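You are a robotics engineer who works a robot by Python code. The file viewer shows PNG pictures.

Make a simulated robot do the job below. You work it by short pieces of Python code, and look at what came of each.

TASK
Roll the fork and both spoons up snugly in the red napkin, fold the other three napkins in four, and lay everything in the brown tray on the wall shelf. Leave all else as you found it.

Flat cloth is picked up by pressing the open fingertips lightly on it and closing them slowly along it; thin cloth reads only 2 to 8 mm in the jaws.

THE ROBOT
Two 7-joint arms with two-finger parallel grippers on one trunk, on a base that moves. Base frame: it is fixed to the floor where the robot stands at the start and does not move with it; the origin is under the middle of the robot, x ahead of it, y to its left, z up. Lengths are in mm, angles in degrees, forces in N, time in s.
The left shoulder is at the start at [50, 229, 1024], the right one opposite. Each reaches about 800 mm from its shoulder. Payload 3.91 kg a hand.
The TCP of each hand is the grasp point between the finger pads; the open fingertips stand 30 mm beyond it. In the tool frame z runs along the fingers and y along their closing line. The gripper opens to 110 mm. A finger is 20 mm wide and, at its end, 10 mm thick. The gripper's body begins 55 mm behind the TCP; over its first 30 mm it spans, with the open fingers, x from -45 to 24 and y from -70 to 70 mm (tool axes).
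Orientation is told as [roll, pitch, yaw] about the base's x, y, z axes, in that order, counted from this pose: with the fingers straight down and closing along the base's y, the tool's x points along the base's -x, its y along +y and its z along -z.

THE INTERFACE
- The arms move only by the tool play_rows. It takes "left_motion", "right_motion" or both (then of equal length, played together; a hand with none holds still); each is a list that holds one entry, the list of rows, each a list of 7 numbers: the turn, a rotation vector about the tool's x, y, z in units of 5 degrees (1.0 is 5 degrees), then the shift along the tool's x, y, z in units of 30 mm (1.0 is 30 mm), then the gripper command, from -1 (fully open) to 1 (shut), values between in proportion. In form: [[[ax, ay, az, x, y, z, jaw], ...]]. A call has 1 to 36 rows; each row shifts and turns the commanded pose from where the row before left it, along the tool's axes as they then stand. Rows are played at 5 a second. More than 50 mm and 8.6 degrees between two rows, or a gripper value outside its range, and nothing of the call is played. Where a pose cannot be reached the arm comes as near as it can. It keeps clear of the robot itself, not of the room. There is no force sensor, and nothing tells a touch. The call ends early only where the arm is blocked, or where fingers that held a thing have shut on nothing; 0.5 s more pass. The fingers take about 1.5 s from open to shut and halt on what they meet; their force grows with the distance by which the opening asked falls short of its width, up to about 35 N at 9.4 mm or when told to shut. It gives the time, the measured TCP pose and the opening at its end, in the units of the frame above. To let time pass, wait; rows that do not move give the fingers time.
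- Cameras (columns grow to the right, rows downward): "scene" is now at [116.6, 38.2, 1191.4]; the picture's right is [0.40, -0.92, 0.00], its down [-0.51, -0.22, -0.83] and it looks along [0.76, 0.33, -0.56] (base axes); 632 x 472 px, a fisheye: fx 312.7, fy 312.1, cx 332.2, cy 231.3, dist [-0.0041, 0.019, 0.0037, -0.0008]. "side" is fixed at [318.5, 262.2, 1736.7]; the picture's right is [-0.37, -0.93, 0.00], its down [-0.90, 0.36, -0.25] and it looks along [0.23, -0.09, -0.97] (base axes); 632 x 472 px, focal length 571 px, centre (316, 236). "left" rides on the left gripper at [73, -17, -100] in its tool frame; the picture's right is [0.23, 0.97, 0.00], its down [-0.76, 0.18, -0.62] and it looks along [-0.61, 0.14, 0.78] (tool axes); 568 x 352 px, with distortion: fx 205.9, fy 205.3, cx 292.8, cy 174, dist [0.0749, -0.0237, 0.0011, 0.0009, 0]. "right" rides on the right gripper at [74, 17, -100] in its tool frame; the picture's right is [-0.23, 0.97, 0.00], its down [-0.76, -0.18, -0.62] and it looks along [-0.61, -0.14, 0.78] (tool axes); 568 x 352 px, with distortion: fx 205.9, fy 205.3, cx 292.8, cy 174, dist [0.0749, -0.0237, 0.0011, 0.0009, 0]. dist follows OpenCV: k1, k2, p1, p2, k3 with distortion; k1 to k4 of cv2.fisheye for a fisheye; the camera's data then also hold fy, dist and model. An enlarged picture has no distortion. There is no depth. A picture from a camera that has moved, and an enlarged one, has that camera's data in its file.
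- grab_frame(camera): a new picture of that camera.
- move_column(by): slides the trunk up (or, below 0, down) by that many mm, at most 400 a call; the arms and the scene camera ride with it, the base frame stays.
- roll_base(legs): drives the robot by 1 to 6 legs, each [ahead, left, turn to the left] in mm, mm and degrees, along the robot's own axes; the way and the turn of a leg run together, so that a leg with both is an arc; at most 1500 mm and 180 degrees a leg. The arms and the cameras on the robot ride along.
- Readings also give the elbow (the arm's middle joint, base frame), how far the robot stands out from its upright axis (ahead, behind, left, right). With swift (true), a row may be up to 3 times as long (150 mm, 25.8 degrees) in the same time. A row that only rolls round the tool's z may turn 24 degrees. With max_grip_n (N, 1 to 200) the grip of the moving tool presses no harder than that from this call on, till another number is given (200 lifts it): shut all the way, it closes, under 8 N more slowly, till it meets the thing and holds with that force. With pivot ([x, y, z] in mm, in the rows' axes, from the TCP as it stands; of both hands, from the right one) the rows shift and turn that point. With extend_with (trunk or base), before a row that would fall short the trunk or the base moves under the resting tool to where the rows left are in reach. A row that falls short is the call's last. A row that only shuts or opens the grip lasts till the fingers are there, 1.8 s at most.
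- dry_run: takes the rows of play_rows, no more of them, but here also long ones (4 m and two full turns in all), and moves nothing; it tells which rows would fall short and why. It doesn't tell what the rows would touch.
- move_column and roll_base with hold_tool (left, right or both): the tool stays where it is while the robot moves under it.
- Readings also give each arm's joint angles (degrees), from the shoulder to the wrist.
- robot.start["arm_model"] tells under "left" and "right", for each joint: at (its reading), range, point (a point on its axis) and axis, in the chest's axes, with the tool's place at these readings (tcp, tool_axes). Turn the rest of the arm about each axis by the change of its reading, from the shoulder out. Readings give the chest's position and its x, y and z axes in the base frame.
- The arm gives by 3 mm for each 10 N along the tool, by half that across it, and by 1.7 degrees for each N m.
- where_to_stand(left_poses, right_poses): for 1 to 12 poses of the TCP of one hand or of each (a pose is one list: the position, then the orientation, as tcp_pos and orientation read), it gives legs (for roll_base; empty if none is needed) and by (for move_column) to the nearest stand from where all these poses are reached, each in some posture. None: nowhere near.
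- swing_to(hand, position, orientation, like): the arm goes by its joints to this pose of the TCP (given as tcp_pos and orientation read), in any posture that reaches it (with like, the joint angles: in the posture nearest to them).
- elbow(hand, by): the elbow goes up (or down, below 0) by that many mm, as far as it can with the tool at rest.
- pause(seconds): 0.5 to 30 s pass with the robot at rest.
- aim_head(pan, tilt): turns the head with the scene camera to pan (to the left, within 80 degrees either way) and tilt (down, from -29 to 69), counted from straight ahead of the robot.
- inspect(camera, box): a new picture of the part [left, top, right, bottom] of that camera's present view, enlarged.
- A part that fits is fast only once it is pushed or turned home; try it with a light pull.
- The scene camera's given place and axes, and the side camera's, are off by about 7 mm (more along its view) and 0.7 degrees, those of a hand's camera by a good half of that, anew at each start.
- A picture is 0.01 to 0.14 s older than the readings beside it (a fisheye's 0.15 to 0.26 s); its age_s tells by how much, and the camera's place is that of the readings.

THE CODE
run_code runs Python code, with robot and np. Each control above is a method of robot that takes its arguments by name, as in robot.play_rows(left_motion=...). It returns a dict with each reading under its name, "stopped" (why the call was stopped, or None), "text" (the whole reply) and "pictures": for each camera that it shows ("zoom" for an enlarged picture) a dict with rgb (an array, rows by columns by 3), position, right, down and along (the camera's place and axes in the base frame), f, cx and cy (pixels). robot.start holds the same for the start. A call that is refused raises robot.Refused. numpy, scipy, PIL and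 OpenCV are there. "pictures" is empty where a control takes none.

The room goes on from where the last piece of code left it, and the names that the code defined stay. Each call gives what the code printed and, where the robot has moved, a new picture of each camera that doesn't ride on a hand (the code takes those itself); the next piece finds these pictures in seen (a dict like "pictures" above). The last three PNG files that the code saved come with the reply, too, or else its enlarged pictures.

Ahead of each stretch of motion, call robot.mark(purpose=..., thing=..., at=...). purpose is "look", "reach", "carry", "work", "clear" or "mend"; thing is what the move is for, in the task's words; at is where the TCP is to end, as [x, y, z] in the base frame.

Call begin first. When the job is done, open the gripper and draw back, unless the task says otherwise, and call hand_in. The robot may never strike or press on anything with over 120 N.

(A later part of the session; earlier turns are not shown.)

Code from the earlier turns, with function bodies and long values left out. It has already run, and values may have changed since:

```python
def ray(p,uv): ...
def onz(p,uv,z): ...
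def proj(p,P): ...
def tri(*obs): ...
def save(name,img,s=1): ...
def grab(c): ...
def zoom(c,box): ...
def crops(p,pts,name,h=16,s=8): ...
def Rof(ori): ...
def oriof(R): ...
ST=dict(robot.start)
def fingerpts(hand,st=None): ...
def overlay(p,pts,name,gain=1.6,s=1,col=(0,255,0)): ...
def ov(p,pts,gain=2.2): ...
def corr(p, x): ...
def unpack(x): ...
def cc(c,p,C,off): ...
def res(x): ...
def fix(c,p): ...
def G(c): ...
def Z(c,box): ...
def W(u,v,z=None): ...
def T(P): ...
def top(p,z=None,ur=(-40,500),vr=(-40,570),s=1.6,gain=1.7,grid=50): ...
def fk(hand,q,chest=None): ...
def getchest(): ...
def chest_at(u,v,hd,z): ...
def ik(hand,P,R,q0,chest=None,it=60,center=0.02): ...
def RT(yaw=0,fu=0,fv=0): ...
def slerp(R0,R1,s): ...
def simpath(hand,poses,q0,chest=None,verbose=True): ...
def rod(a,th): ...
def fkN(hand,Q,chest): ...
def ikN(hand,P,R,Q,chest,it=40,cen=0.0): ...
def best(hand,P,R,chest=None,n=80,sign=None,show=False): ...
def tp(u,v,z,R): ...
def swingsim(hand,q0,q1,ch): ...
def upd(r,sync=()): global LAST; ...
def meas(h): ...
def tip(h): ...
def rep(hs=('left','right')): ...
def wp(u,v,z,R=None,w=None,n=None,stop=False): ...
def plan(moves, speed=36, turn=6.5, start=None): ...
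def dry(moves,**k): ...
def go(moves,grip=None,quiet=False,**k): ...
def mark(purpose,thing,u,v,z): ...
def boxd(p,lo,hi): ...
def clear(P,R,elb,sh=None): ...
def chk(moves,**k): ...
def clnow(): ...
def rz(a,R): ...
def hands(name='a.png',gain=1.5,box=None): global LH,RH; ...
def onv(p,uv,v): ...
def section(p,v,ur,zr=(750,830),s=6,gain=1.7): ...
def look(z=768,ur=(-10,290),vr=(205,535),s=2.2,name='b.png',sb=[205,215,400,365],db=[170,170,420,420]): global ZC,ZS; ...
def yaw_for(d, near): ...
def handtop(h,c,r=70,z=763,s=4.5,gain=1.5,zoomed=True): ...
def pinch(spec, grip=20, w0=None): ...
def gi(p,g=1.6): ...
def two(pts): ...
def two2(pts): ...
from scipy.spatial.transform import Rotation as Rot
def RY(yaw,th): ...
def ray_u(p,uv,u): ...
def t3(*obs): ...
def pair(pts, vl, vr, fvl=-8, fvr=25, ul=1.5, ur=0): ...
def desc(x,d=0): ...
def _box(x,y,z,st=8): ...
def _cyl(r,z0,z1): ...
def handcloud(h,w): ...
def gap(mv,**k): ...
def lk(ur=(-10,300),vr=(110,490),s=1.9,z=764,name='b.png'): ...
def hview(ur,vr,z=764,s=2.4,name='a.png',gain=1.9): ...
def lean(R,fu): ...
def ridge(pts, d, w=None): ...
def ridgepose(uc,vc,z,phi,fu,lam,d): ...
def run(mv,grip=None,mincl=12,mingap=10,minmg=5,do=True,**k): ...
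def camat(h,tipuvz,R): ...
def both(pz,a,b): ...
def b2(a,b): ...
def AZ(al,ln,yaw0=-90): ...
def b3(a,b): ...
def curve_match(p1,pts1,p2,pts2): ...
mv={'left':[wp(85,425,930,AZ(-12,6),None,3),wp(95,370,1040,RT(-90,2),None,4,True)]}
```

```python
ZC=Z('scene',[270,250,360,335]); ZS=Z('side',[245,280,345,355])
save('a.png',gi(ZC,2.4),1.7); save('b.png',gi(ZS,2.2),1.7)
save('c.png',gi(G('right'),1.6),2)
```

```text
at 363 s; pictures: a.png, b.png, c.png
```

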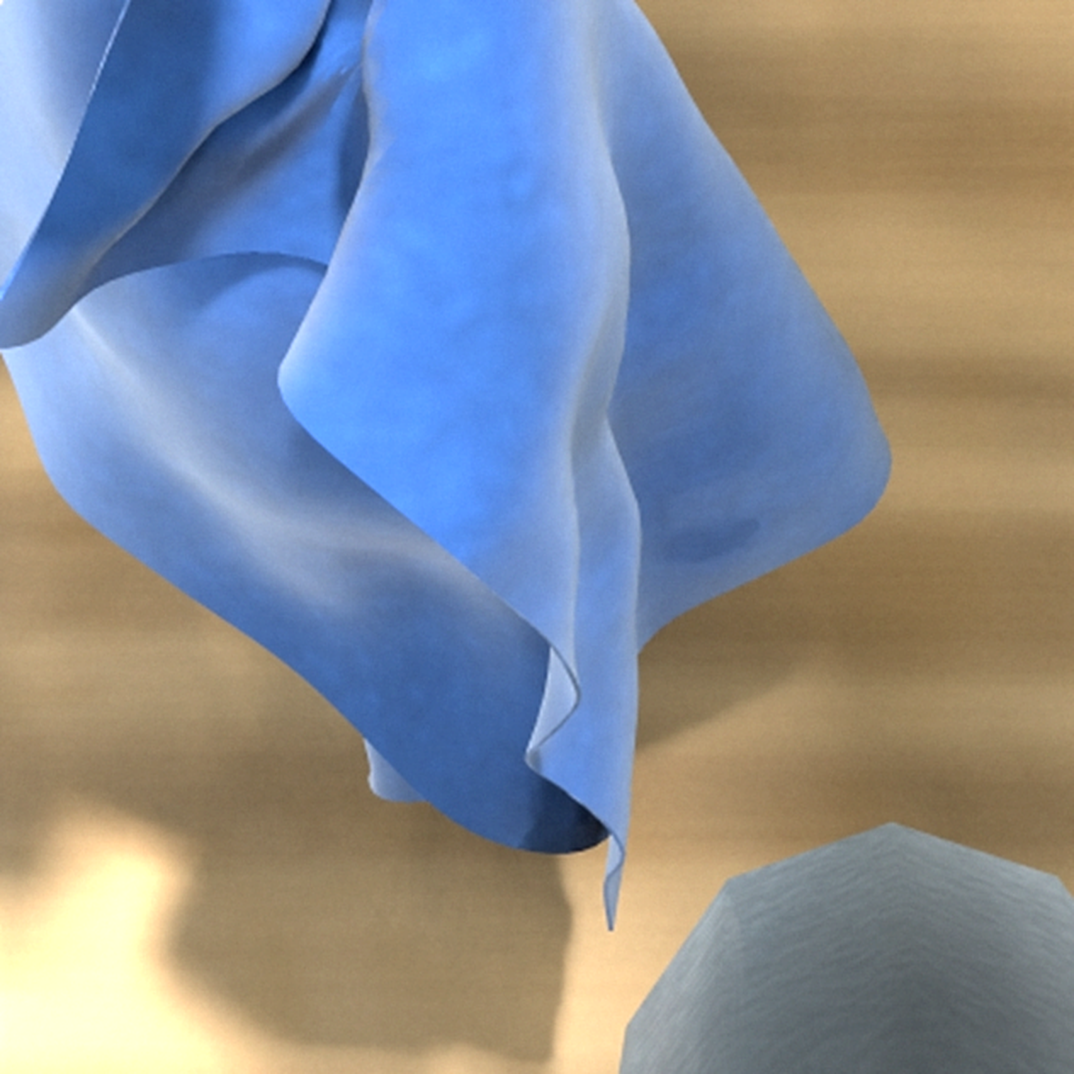

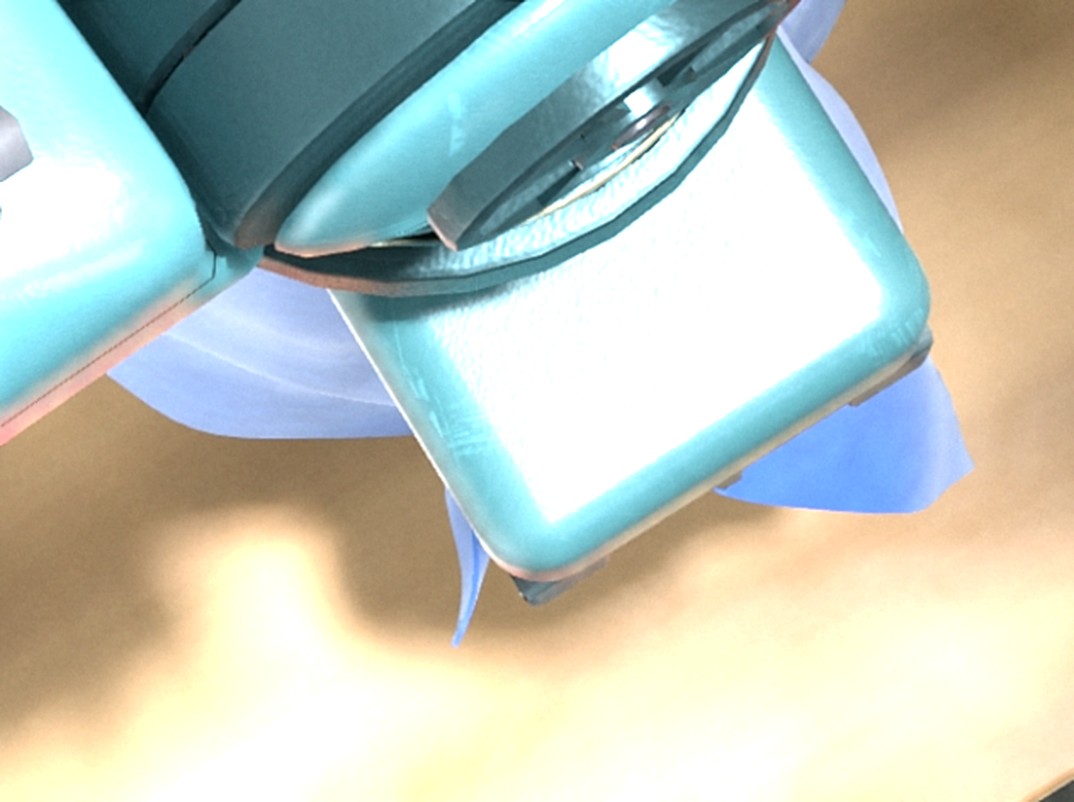

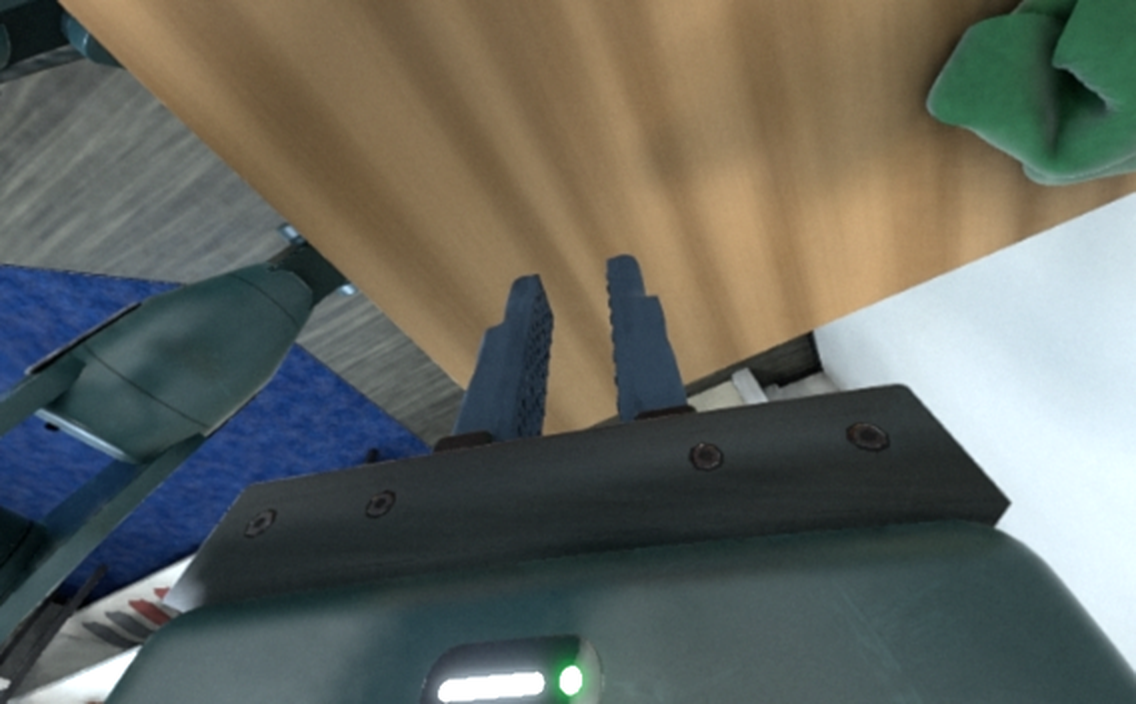

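```python
mark('mend','blue napkin',108,505,905)
mv={'left':[wp(97,385,1000,RT(-90,2,-3),None,2),wp(102,440,950,RT(-90,2,-10),None,3),wp(108,505,905,RT(-90,2,-18),None,3,True)]}
if run(mv,grip=25):
    look(ur=(0,280),vr=(250,530),s=2.5,sb=[170,200,400,400],db=[215,230,380,370])
```

```text
hand gap [120, 123, 128, 144, 164, 192, 224, 239]
left min shelf clearance 41 at row 1 of 8 end 113 margin 18 err 0.0 q [ 69.  63. -83. 117.  86. -68. -39.] elb [ -92.  801. 1151.]
8 rows; every row is in reach
left tip [107.7 505.4 907. ] meas-cmd [-0.4  0.3  2. ] dR 0.3 w 2.3 q [ 68.  63. -81. 117.  86. -70. -39.] elb [ -94.  801. 1147.]
t 364.7 stopped None chest [-288.6  303.1 1204.5]
at 365 s; pictures: scene, side, b.png
```

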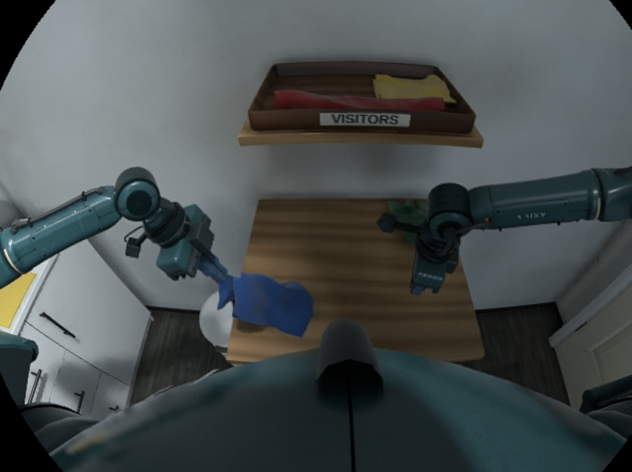

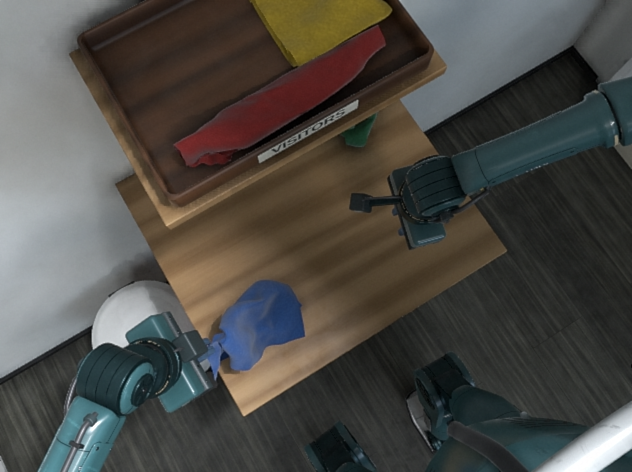

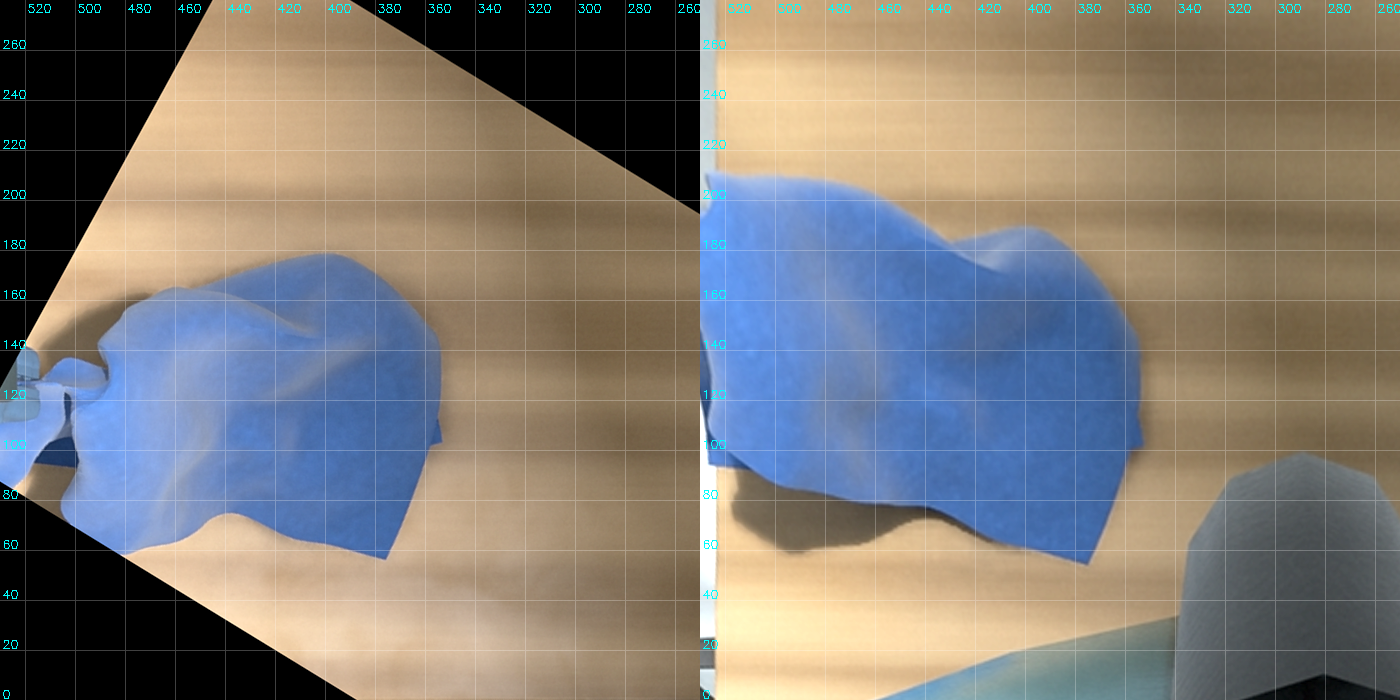

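```python
mark('reach','blue napkin',72,382,778)
R2=RT(-63,0)
mv={'right':[wp(95,290,830,RT(-82,2),23,4),wp(72,382,778,R2,23,4,True)]}
if run(mv):
    save('a.png',handtop('right',(80,385),r=50,z=763,s=7,gain=2.0))
```

```text
hand gap [209, 170, 129, 92, 64, 43, 32, 33]
right min shelf clearance 66 at row 0 of 8 end 105 margin 20 err 0.0 q [  77.   -3. -114.   83. -101.   66.  -25.] elb [  61.  110. 1126.]
8 rows; every row is in reach
right tip [ 69.9 382.2 778.6] meas-cmd [-2.1  0.1  0.6] dR 0.2 w 22.6 q [  78.   -3. -115.   84. -101.   65.  -25.] elb [  62.  110. 1129.]
t 367.1 stopped None chest [-288.7  303.1 1204. ]
at 367 s; pictures: scene, side, a.png
```

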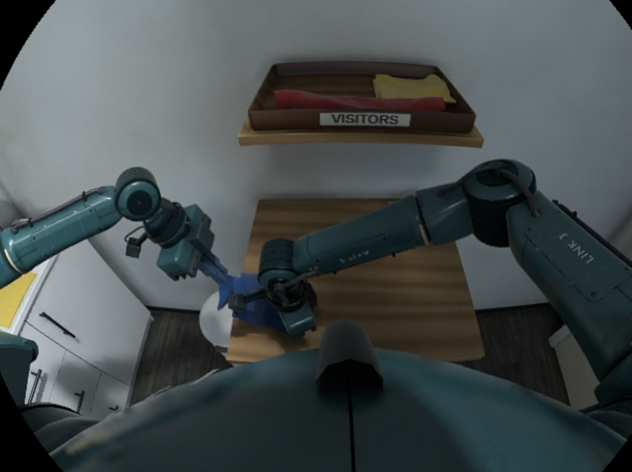

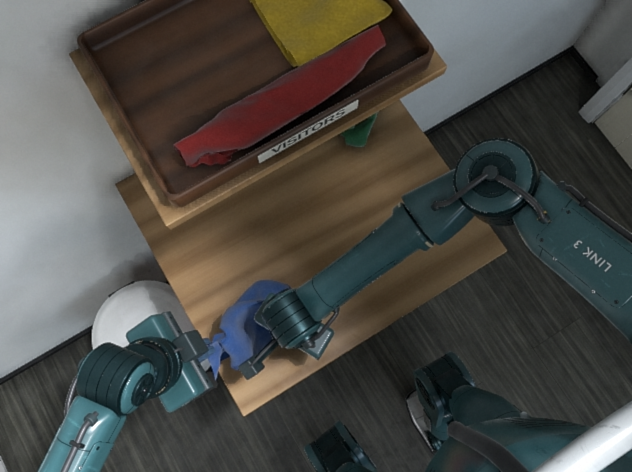

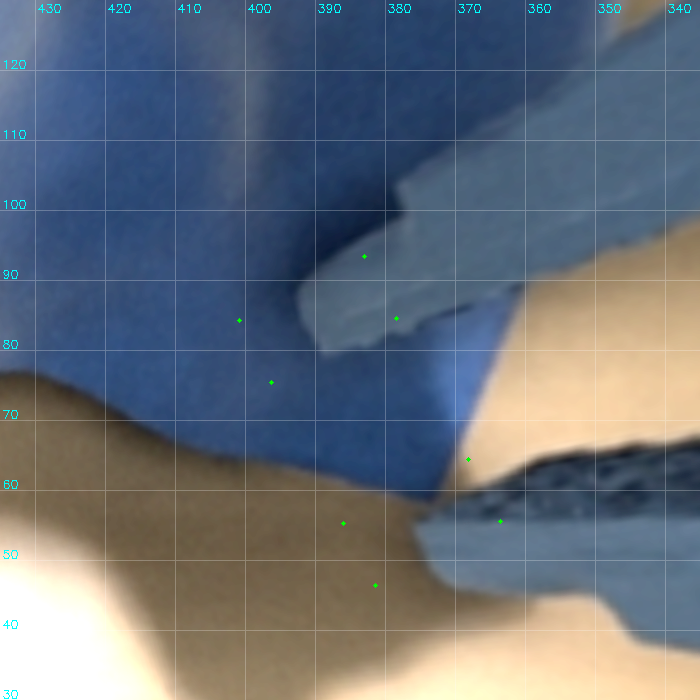

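```python
mv={'right':[wp(77,381.5,770,R2,24,1),wp(77,381.5,761.3,R2,24,2,True),wp(77,381.5,761.3,R2,12,2),wp(77.5,381.8,761.3,R2,0,3,True)]}
go(mv,grip=22)
save('a.png',gi(Z('right',[200,80,360,200]),2.2),1.8)
```

```text
right tip [ 76.4 382.4 763.9] meas-cmd [-1.1  0.3  2.6] dR 0.5 w 0.0 q [  76.   -4. -116.   81. -101.   63.  -27.] elb [  58.  113. 1120.]
t 369.7 stopped None chest [-289.   303.1 1204. ]
at 370 s; pictures: scene, side, a.png
```

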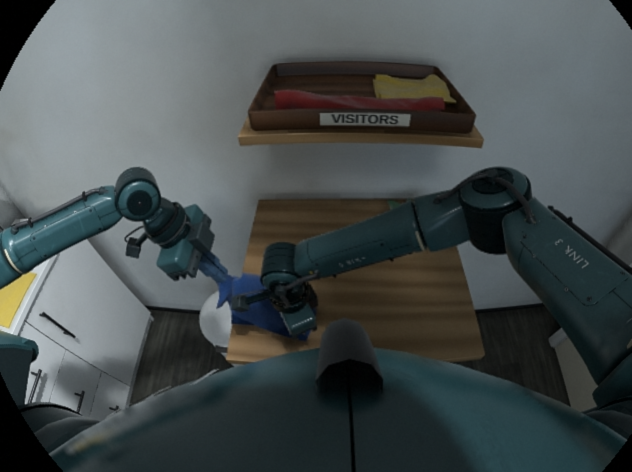

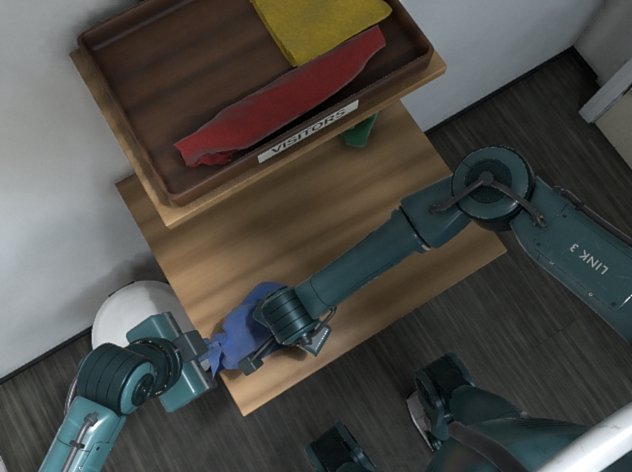

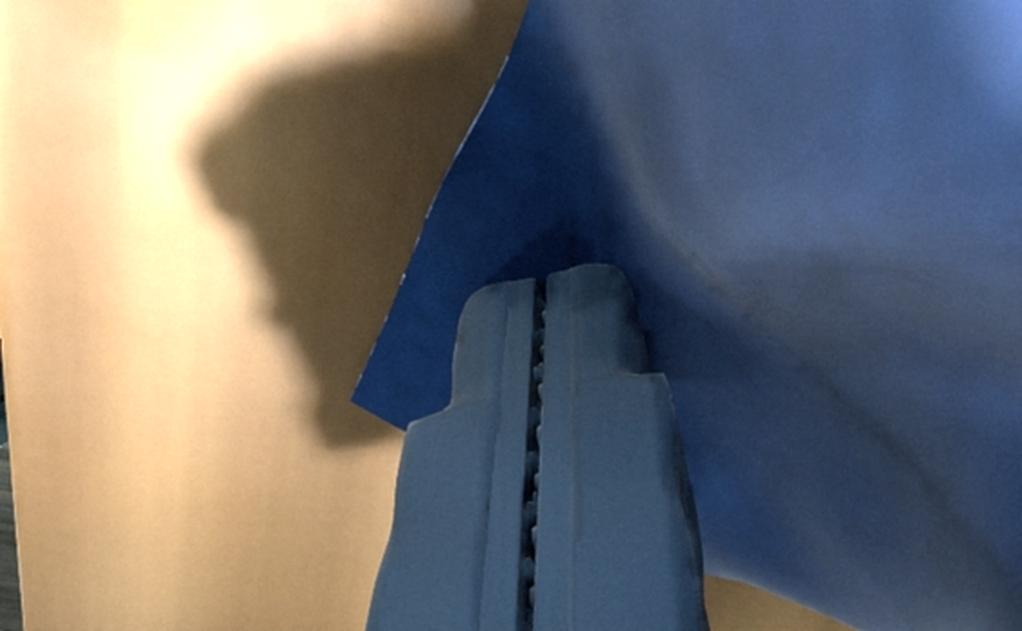

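```python
p=Z('right',[200,80,360,200])
c=T(onz(p,(352/1.8,402/1.8),764)[0]); print(c)
b=np.array([0.89,0.45]); ctr=c[:2]+22.5*b+np.array([1.2,-0.3]); print(ctr)
def tilt(R,deg):  # about tool x: deg>0 lowers the +y finger
    return R@Rot.from_euler('x',deg,degrees=True).as_matrix()
Rt=tilt(R2,-1.0)
print('y axis (table):',np.round(T(W(0,0,0)+Rt[:,1]*100)-T(W(0,0,0)),1))
```

```text
[ 51.4 365.  764. ]
[ 72.7 374.9]
y axis (table): [89.1 45.4  1.7]
at 370 s; pictures: 710_zoom.png
```

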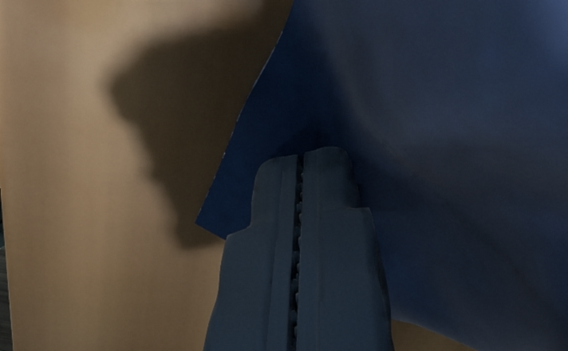

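```python
mark('mend','blue napkin',74,377,762)
go({'right':[wp(76.5,381,770,Rt,0,1),wp(74,377,774,Rt,29,3,True)]})
save('a.png',handtop('right',(75,380),r=45,z=763.5,s=7,gain=2.2))
```

```text
right tip [ 72.2 377.3 774.4] meas-cmd [-1.8  0.2  0.4] dR 0.1 w 28.7 q [  77.   -2. -116.   85. -102.   64.  -24.] elb [  62.  106. 1128.]
t 370.7 stopped None chest [-288.8  303.  1204. ]
at 371 s; pictures: scene, side, a.png
```

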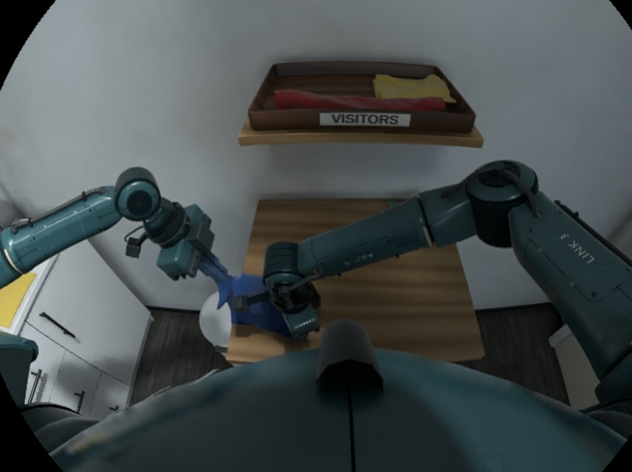

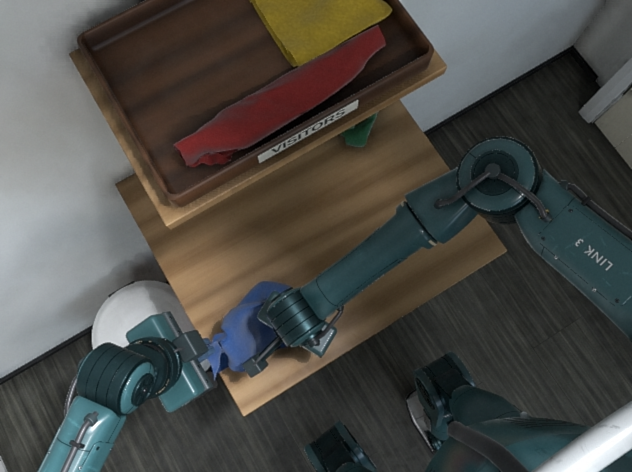

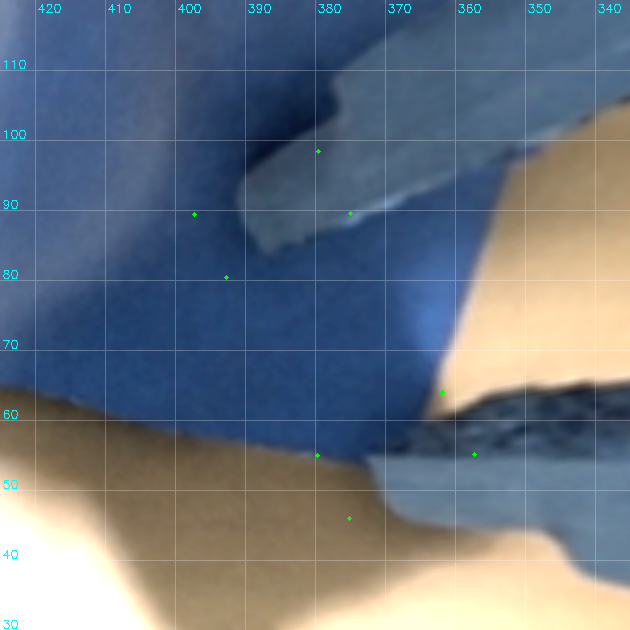

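```python
mv={'right':[wp(73.7,377,759.8,Rt,29,3,True),wp(74.2,377.3,759.8,Rt,14,3),wp(74.7,377.6,760,Rt,0,3,True)]}
go(mv,grip=24)
save('a.png',gi(Z('right',[200,80,360,200]),2.4),1.8)
```

```text
right tip [ 74.3 378.4 764. ] meas-cmd [-0.5  0.7  4. ] dR 0.3 w 0.0 q [  76.   -3. -116.   83. -103.   63.  -25.] elb [  60.  109. 1121.]
t 379.3 stopped None chest [-289.   303.1 1204. ]
at 379 s; pictures: scene, side, a.png
```

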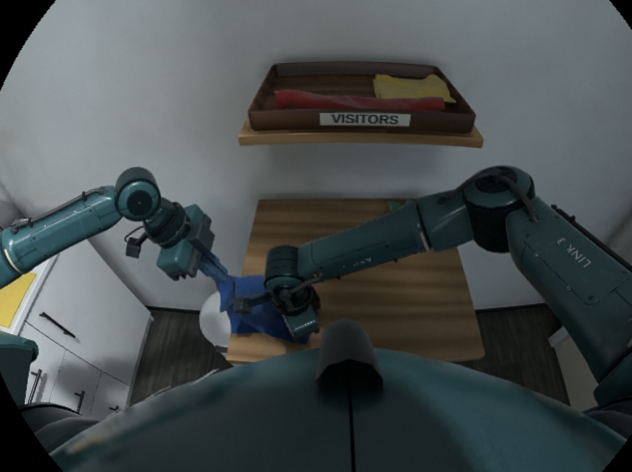

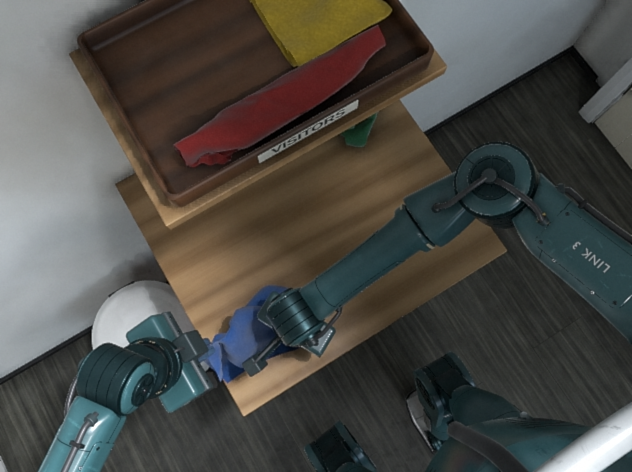

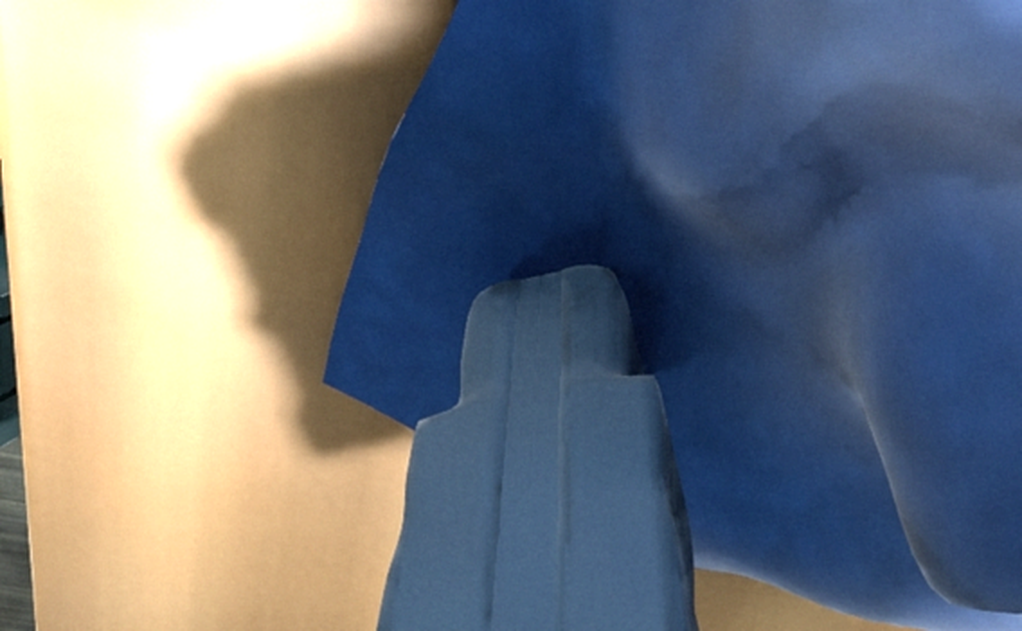

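```python
p=Z('right',[200,80,360,200])
c=T(onz(p,(323/1.8,382/1.8),764)[0]); print(c)
ctr=c[:2]+19.5*b+np.array([1.8,-0.2])+np.array([1,1.5]); print(ctr)
go({'right':[wp(74,377,770,Rt,0,1),wp(ctr[0],ctr[1],773,Rt,25,3,True)]})
save('a.png',handtop('right',(70,375),r=45,z=763.5,s=7,gain=2.2))
save('b.png',gi(Z('right',[200,60,420,220]),2.4),1.8)
```

```text
[ 44.7 363.8 764. ]
[ 64.9 373.9]
right tip [ 63.3 373.6 773.9] meas-cmd [-1.5 -0.4  0.9] dR 0.2 w 25.5 q [  77.   -2. -116.   87. -104.   64.  -22.] elb [  62.  102. 1128.]
t 380.6 stopped None chest [-288.7  303.1 1204. ]
at 381 s; pictures: scene, side, a.png, b.png
```

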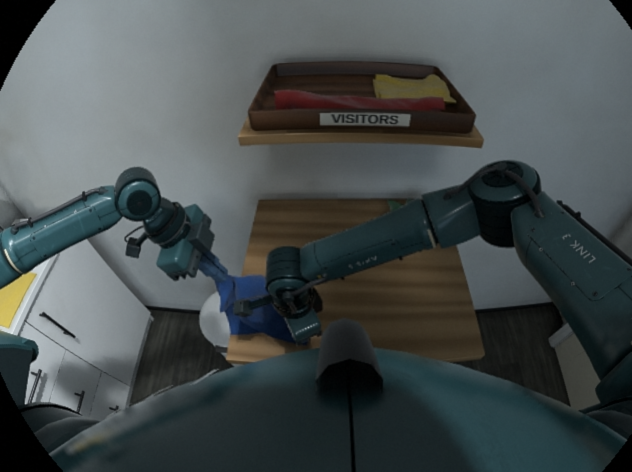

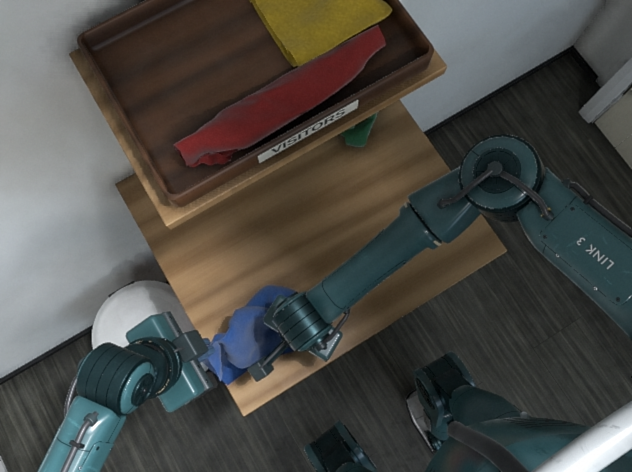

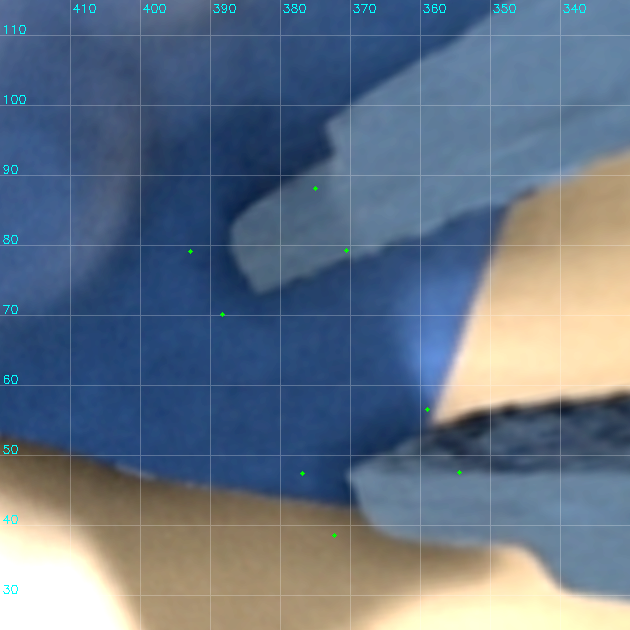

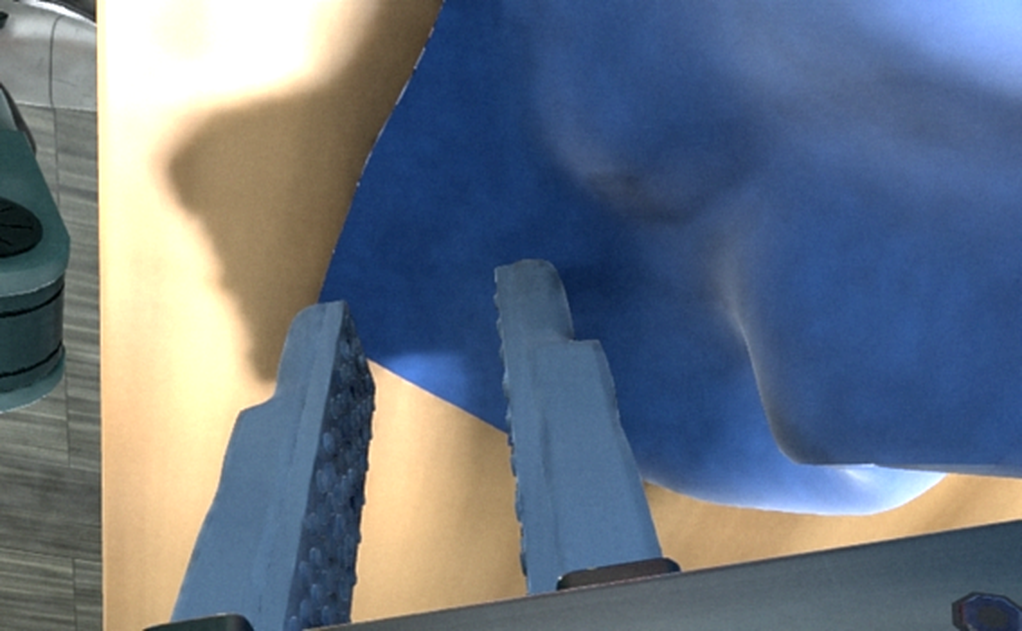

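```python
go({'right':[wp(62,372.5,760.5,Rt,25,3,True)]})
save('b.png',gi(Z('right',[200,80,360,200]),2.6),1.8)
```

```text
right tip [ 61.  373.  763.6] meas-cmd [-1.   0.4  3.1] dR 0.3 w 25.2 q [  76.   -2. -117.   86. -105.   63.  -22.] elb [  61.  103. 1122.]
t 381.6 stopped None chest [-289.   303.  1204.1]
at 382 s; pictures: scene, side, b.png
```

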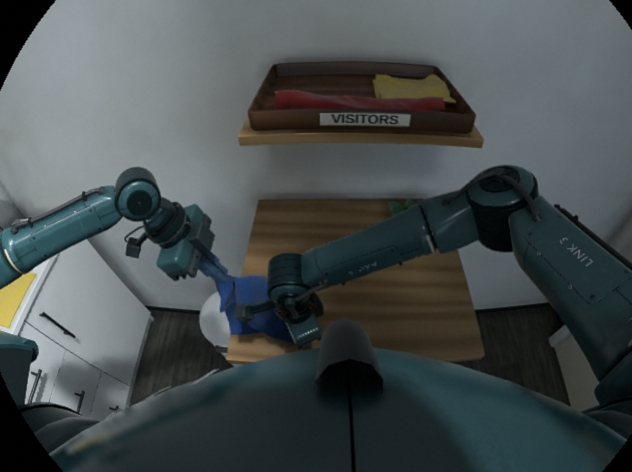

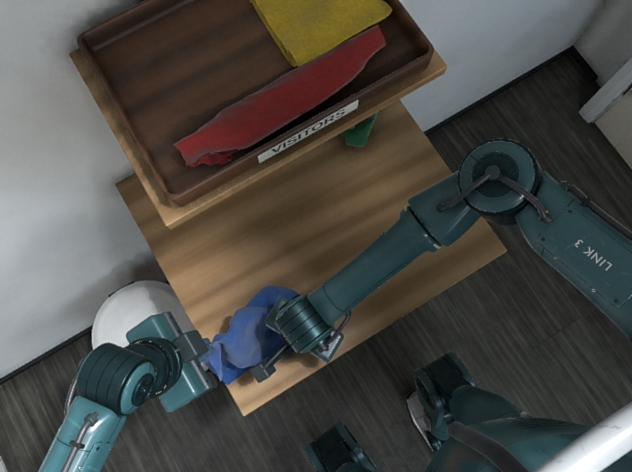

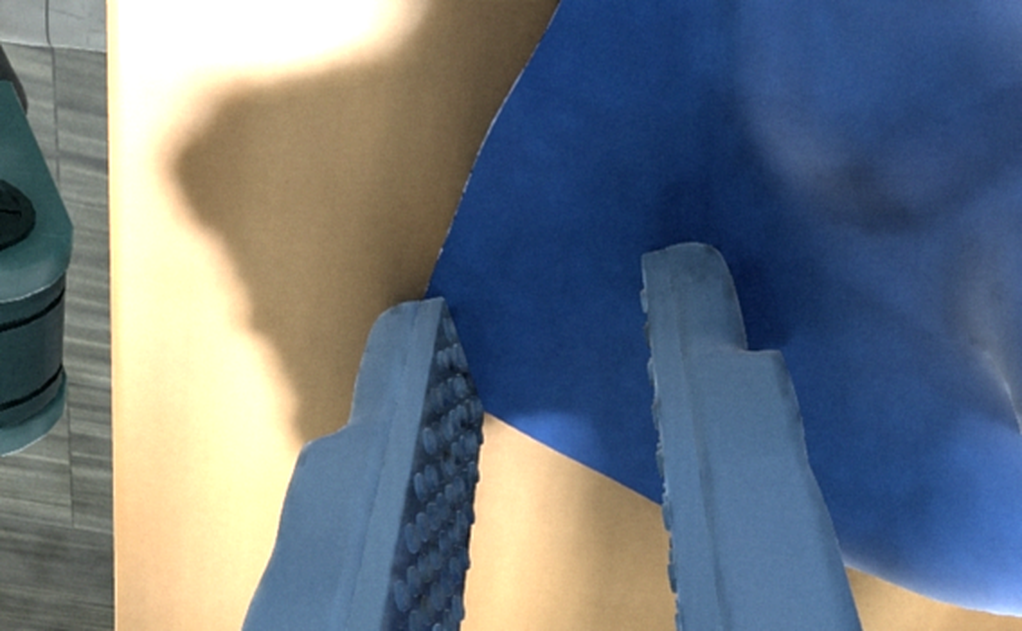

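```python
go({'right':[wp(62.4,372.7,760.8,Rt,13,3),wp(62.8,372.9,761,Rt,0,3,True)]},grip=24)
save('b.png',gi(Z('right',[200,80,360,200]),2.6),1.8)
```

```text
right tip [ 61.8 373.6 764.2] meas-cmd [-1.   0.6  3.2] dR 0.2 w 0.0 q [  76.   -2. -117.   86. -104.   63.  -22.] elb [  61.  103. 1122.]
t 384.2 stopped None chest [-289.   303.1 1204. ]
at 384 s; pictures: scene, side, b.png
```

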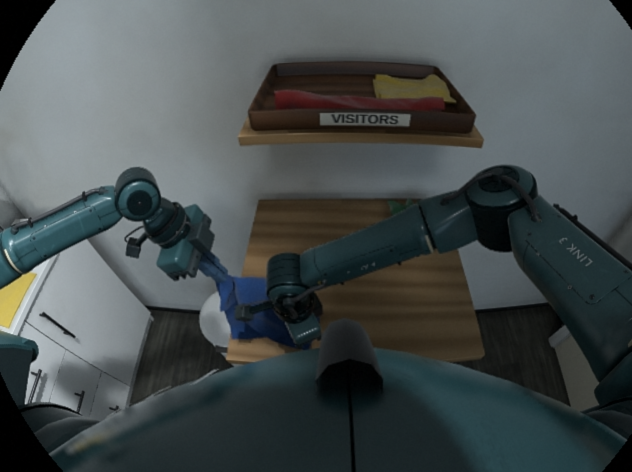

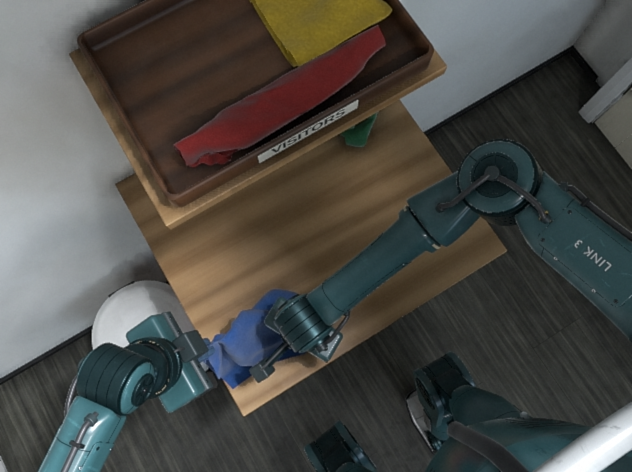

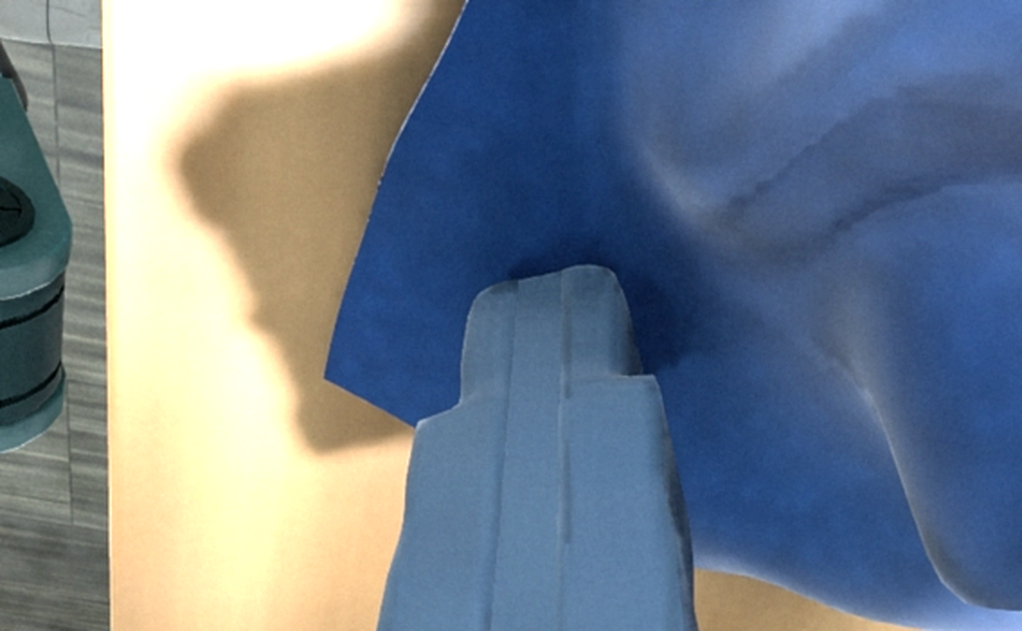

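```python
def SIDE(sgn,ln,yaw=-90,al=0):
    # fingers point to +v (sgn=1) or -v (sgn=-1), leaning ln from vertical; al turns about z
    UAX=np.array(W(1,0,0))-np.array(W(0,0,0))
    return Rot.from_euler('z',al,degrees=True).as_matrix()@Rot.from_rotvec(sgn*np.radians(ln)*UAX).as_matrix()@RT(yaw)
print(np.round(T(W(0,0,0)+SIDE(1,60)[:,2]*100)-T(W(0,0,0))))
mark('mend','blue napkin',95,420,1090)
L=[wp(108,505,909,RT(-90,2,-18),None,2),wp(102,470,985,RT(-70,2,-12),None,4),wp(95,420,1090,RT(-15,2,-4),None,7,True)]
Rr=[wp(63,370,785,Rt,10,2),wp(72,300,830,SIDE(1,22,al=18),30,4),wp(85,255,865,SIDE(1,62),36,7,True)]
mv={'left':L,'right':Rr}
if run(mv,grip=25,turn=8):
    ZC=Z('scene',[200,170,400,370])
    save('a.png',gi(ZC,2.2),1.8)
    hands('h.png',gain=1.8)
```

```text
[ -0.  87. -50.]
hand gap [48, 49, 49, 58, 79, 98, 113, 130, 148, 166, 184, 199, 211, 219, 222]
left min shelf clearance 62 at row 6 of 15 end 95 margin 16 err 0.0 q [ 97.  40. -77. 116. 101. -99.  63.] elb [   8.  716. 1237.]
right min shelf clearance 83 at row 5 of 15 end 135 margin 22 err 0.0 q [ 50.  54. -85. 106. -53.  32. -81.] elb [ -83. -163. 1077.]
15 rows; every row is in reach
left tip [  95.   419.9 1092.2] meas-cmd [-0.1 -0.2  2.2] dR 0.2 w 2.3 q [  96.   39.  -75.  116.  101. -100.   63.] elb [  10.  714. 1234.]
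right tip [ 83.6 254.5 865.6] meas-cmd [-1.3 -0.5  0.5] dR 0.2 w 36.5 q [ 50.  54. -85. 106. -54.  32. -82.] elb [ -84. -163. 1077.]
t 387.6 stopped None chest [-288.7  303.1 1204.5]
at 389 s; pictures: scene, side, a.png, h.png
```

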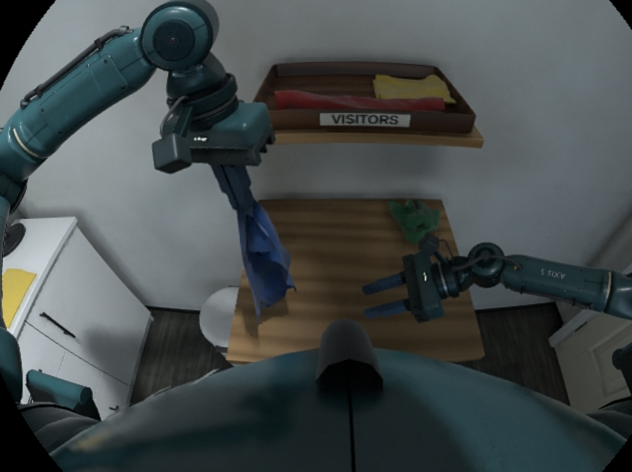

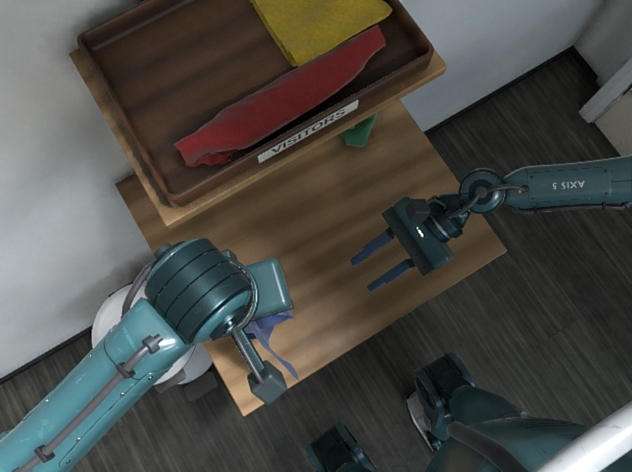

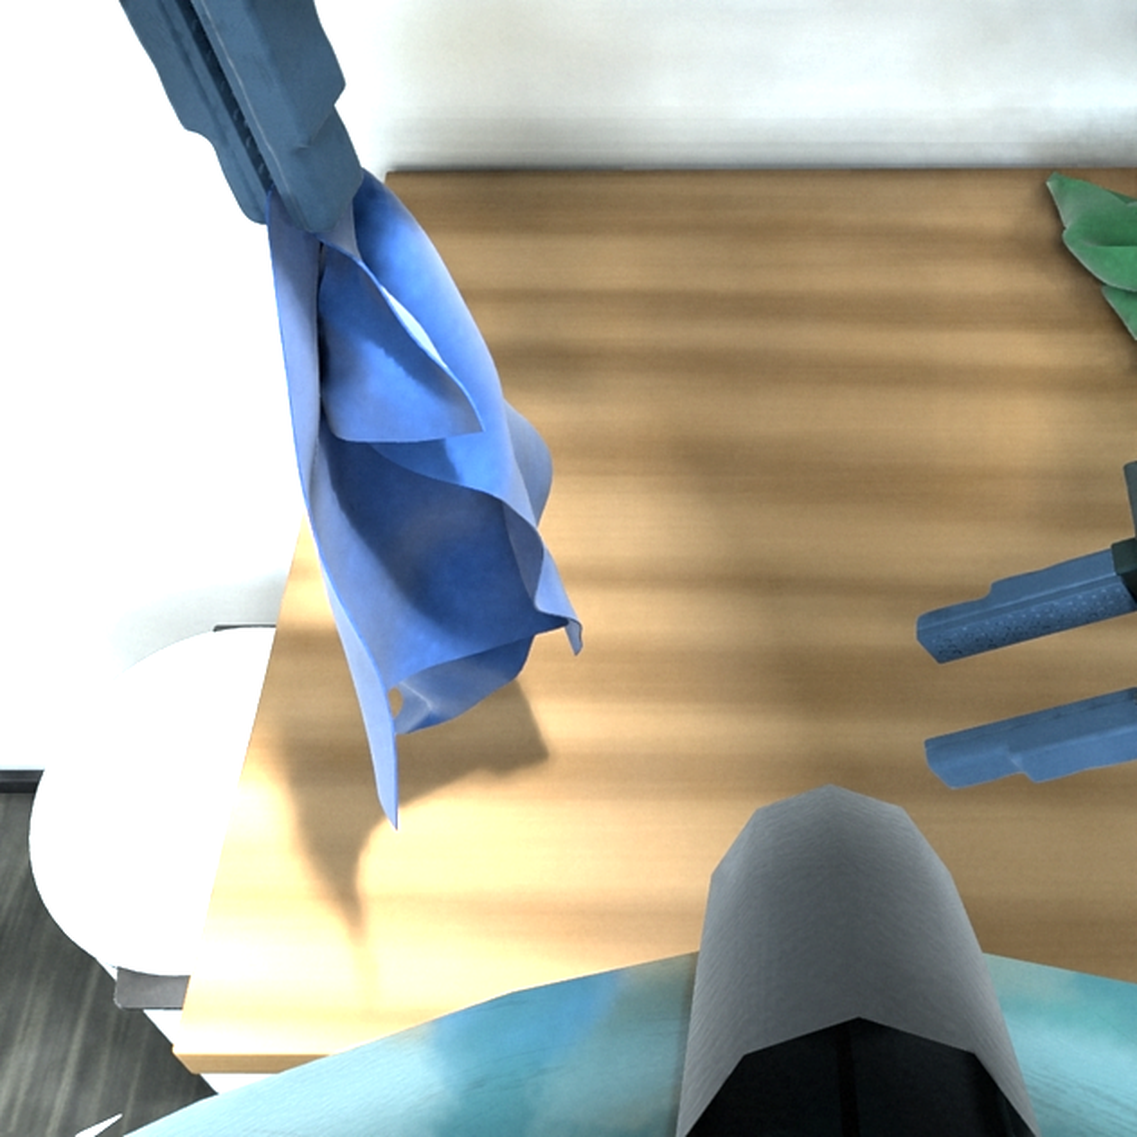

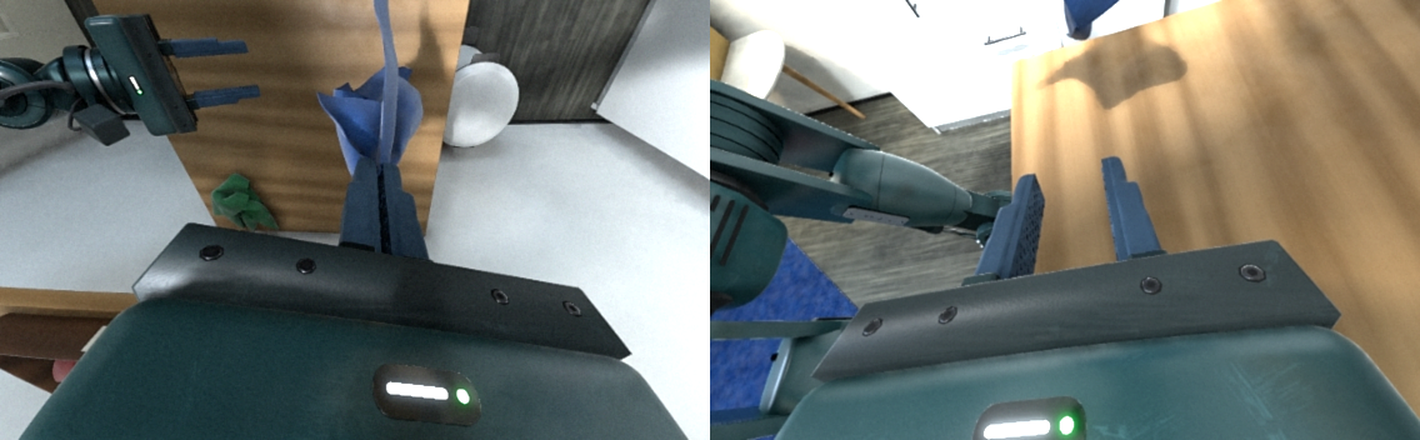

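```python
ZC=Z('scene',[240,240,330,330]); ZS=Z('side',[235,295,325,390]); ZL=Z('left',[230,0,370,150])
save('a.png',gi(ZC,2.3),1.6); save('b.png',gi(ZS,2.3),1.6); save('c.png',gi(ZL,2.4),2)
```

```text
at 389 s; pictures: a.png, b.png, c.png
```

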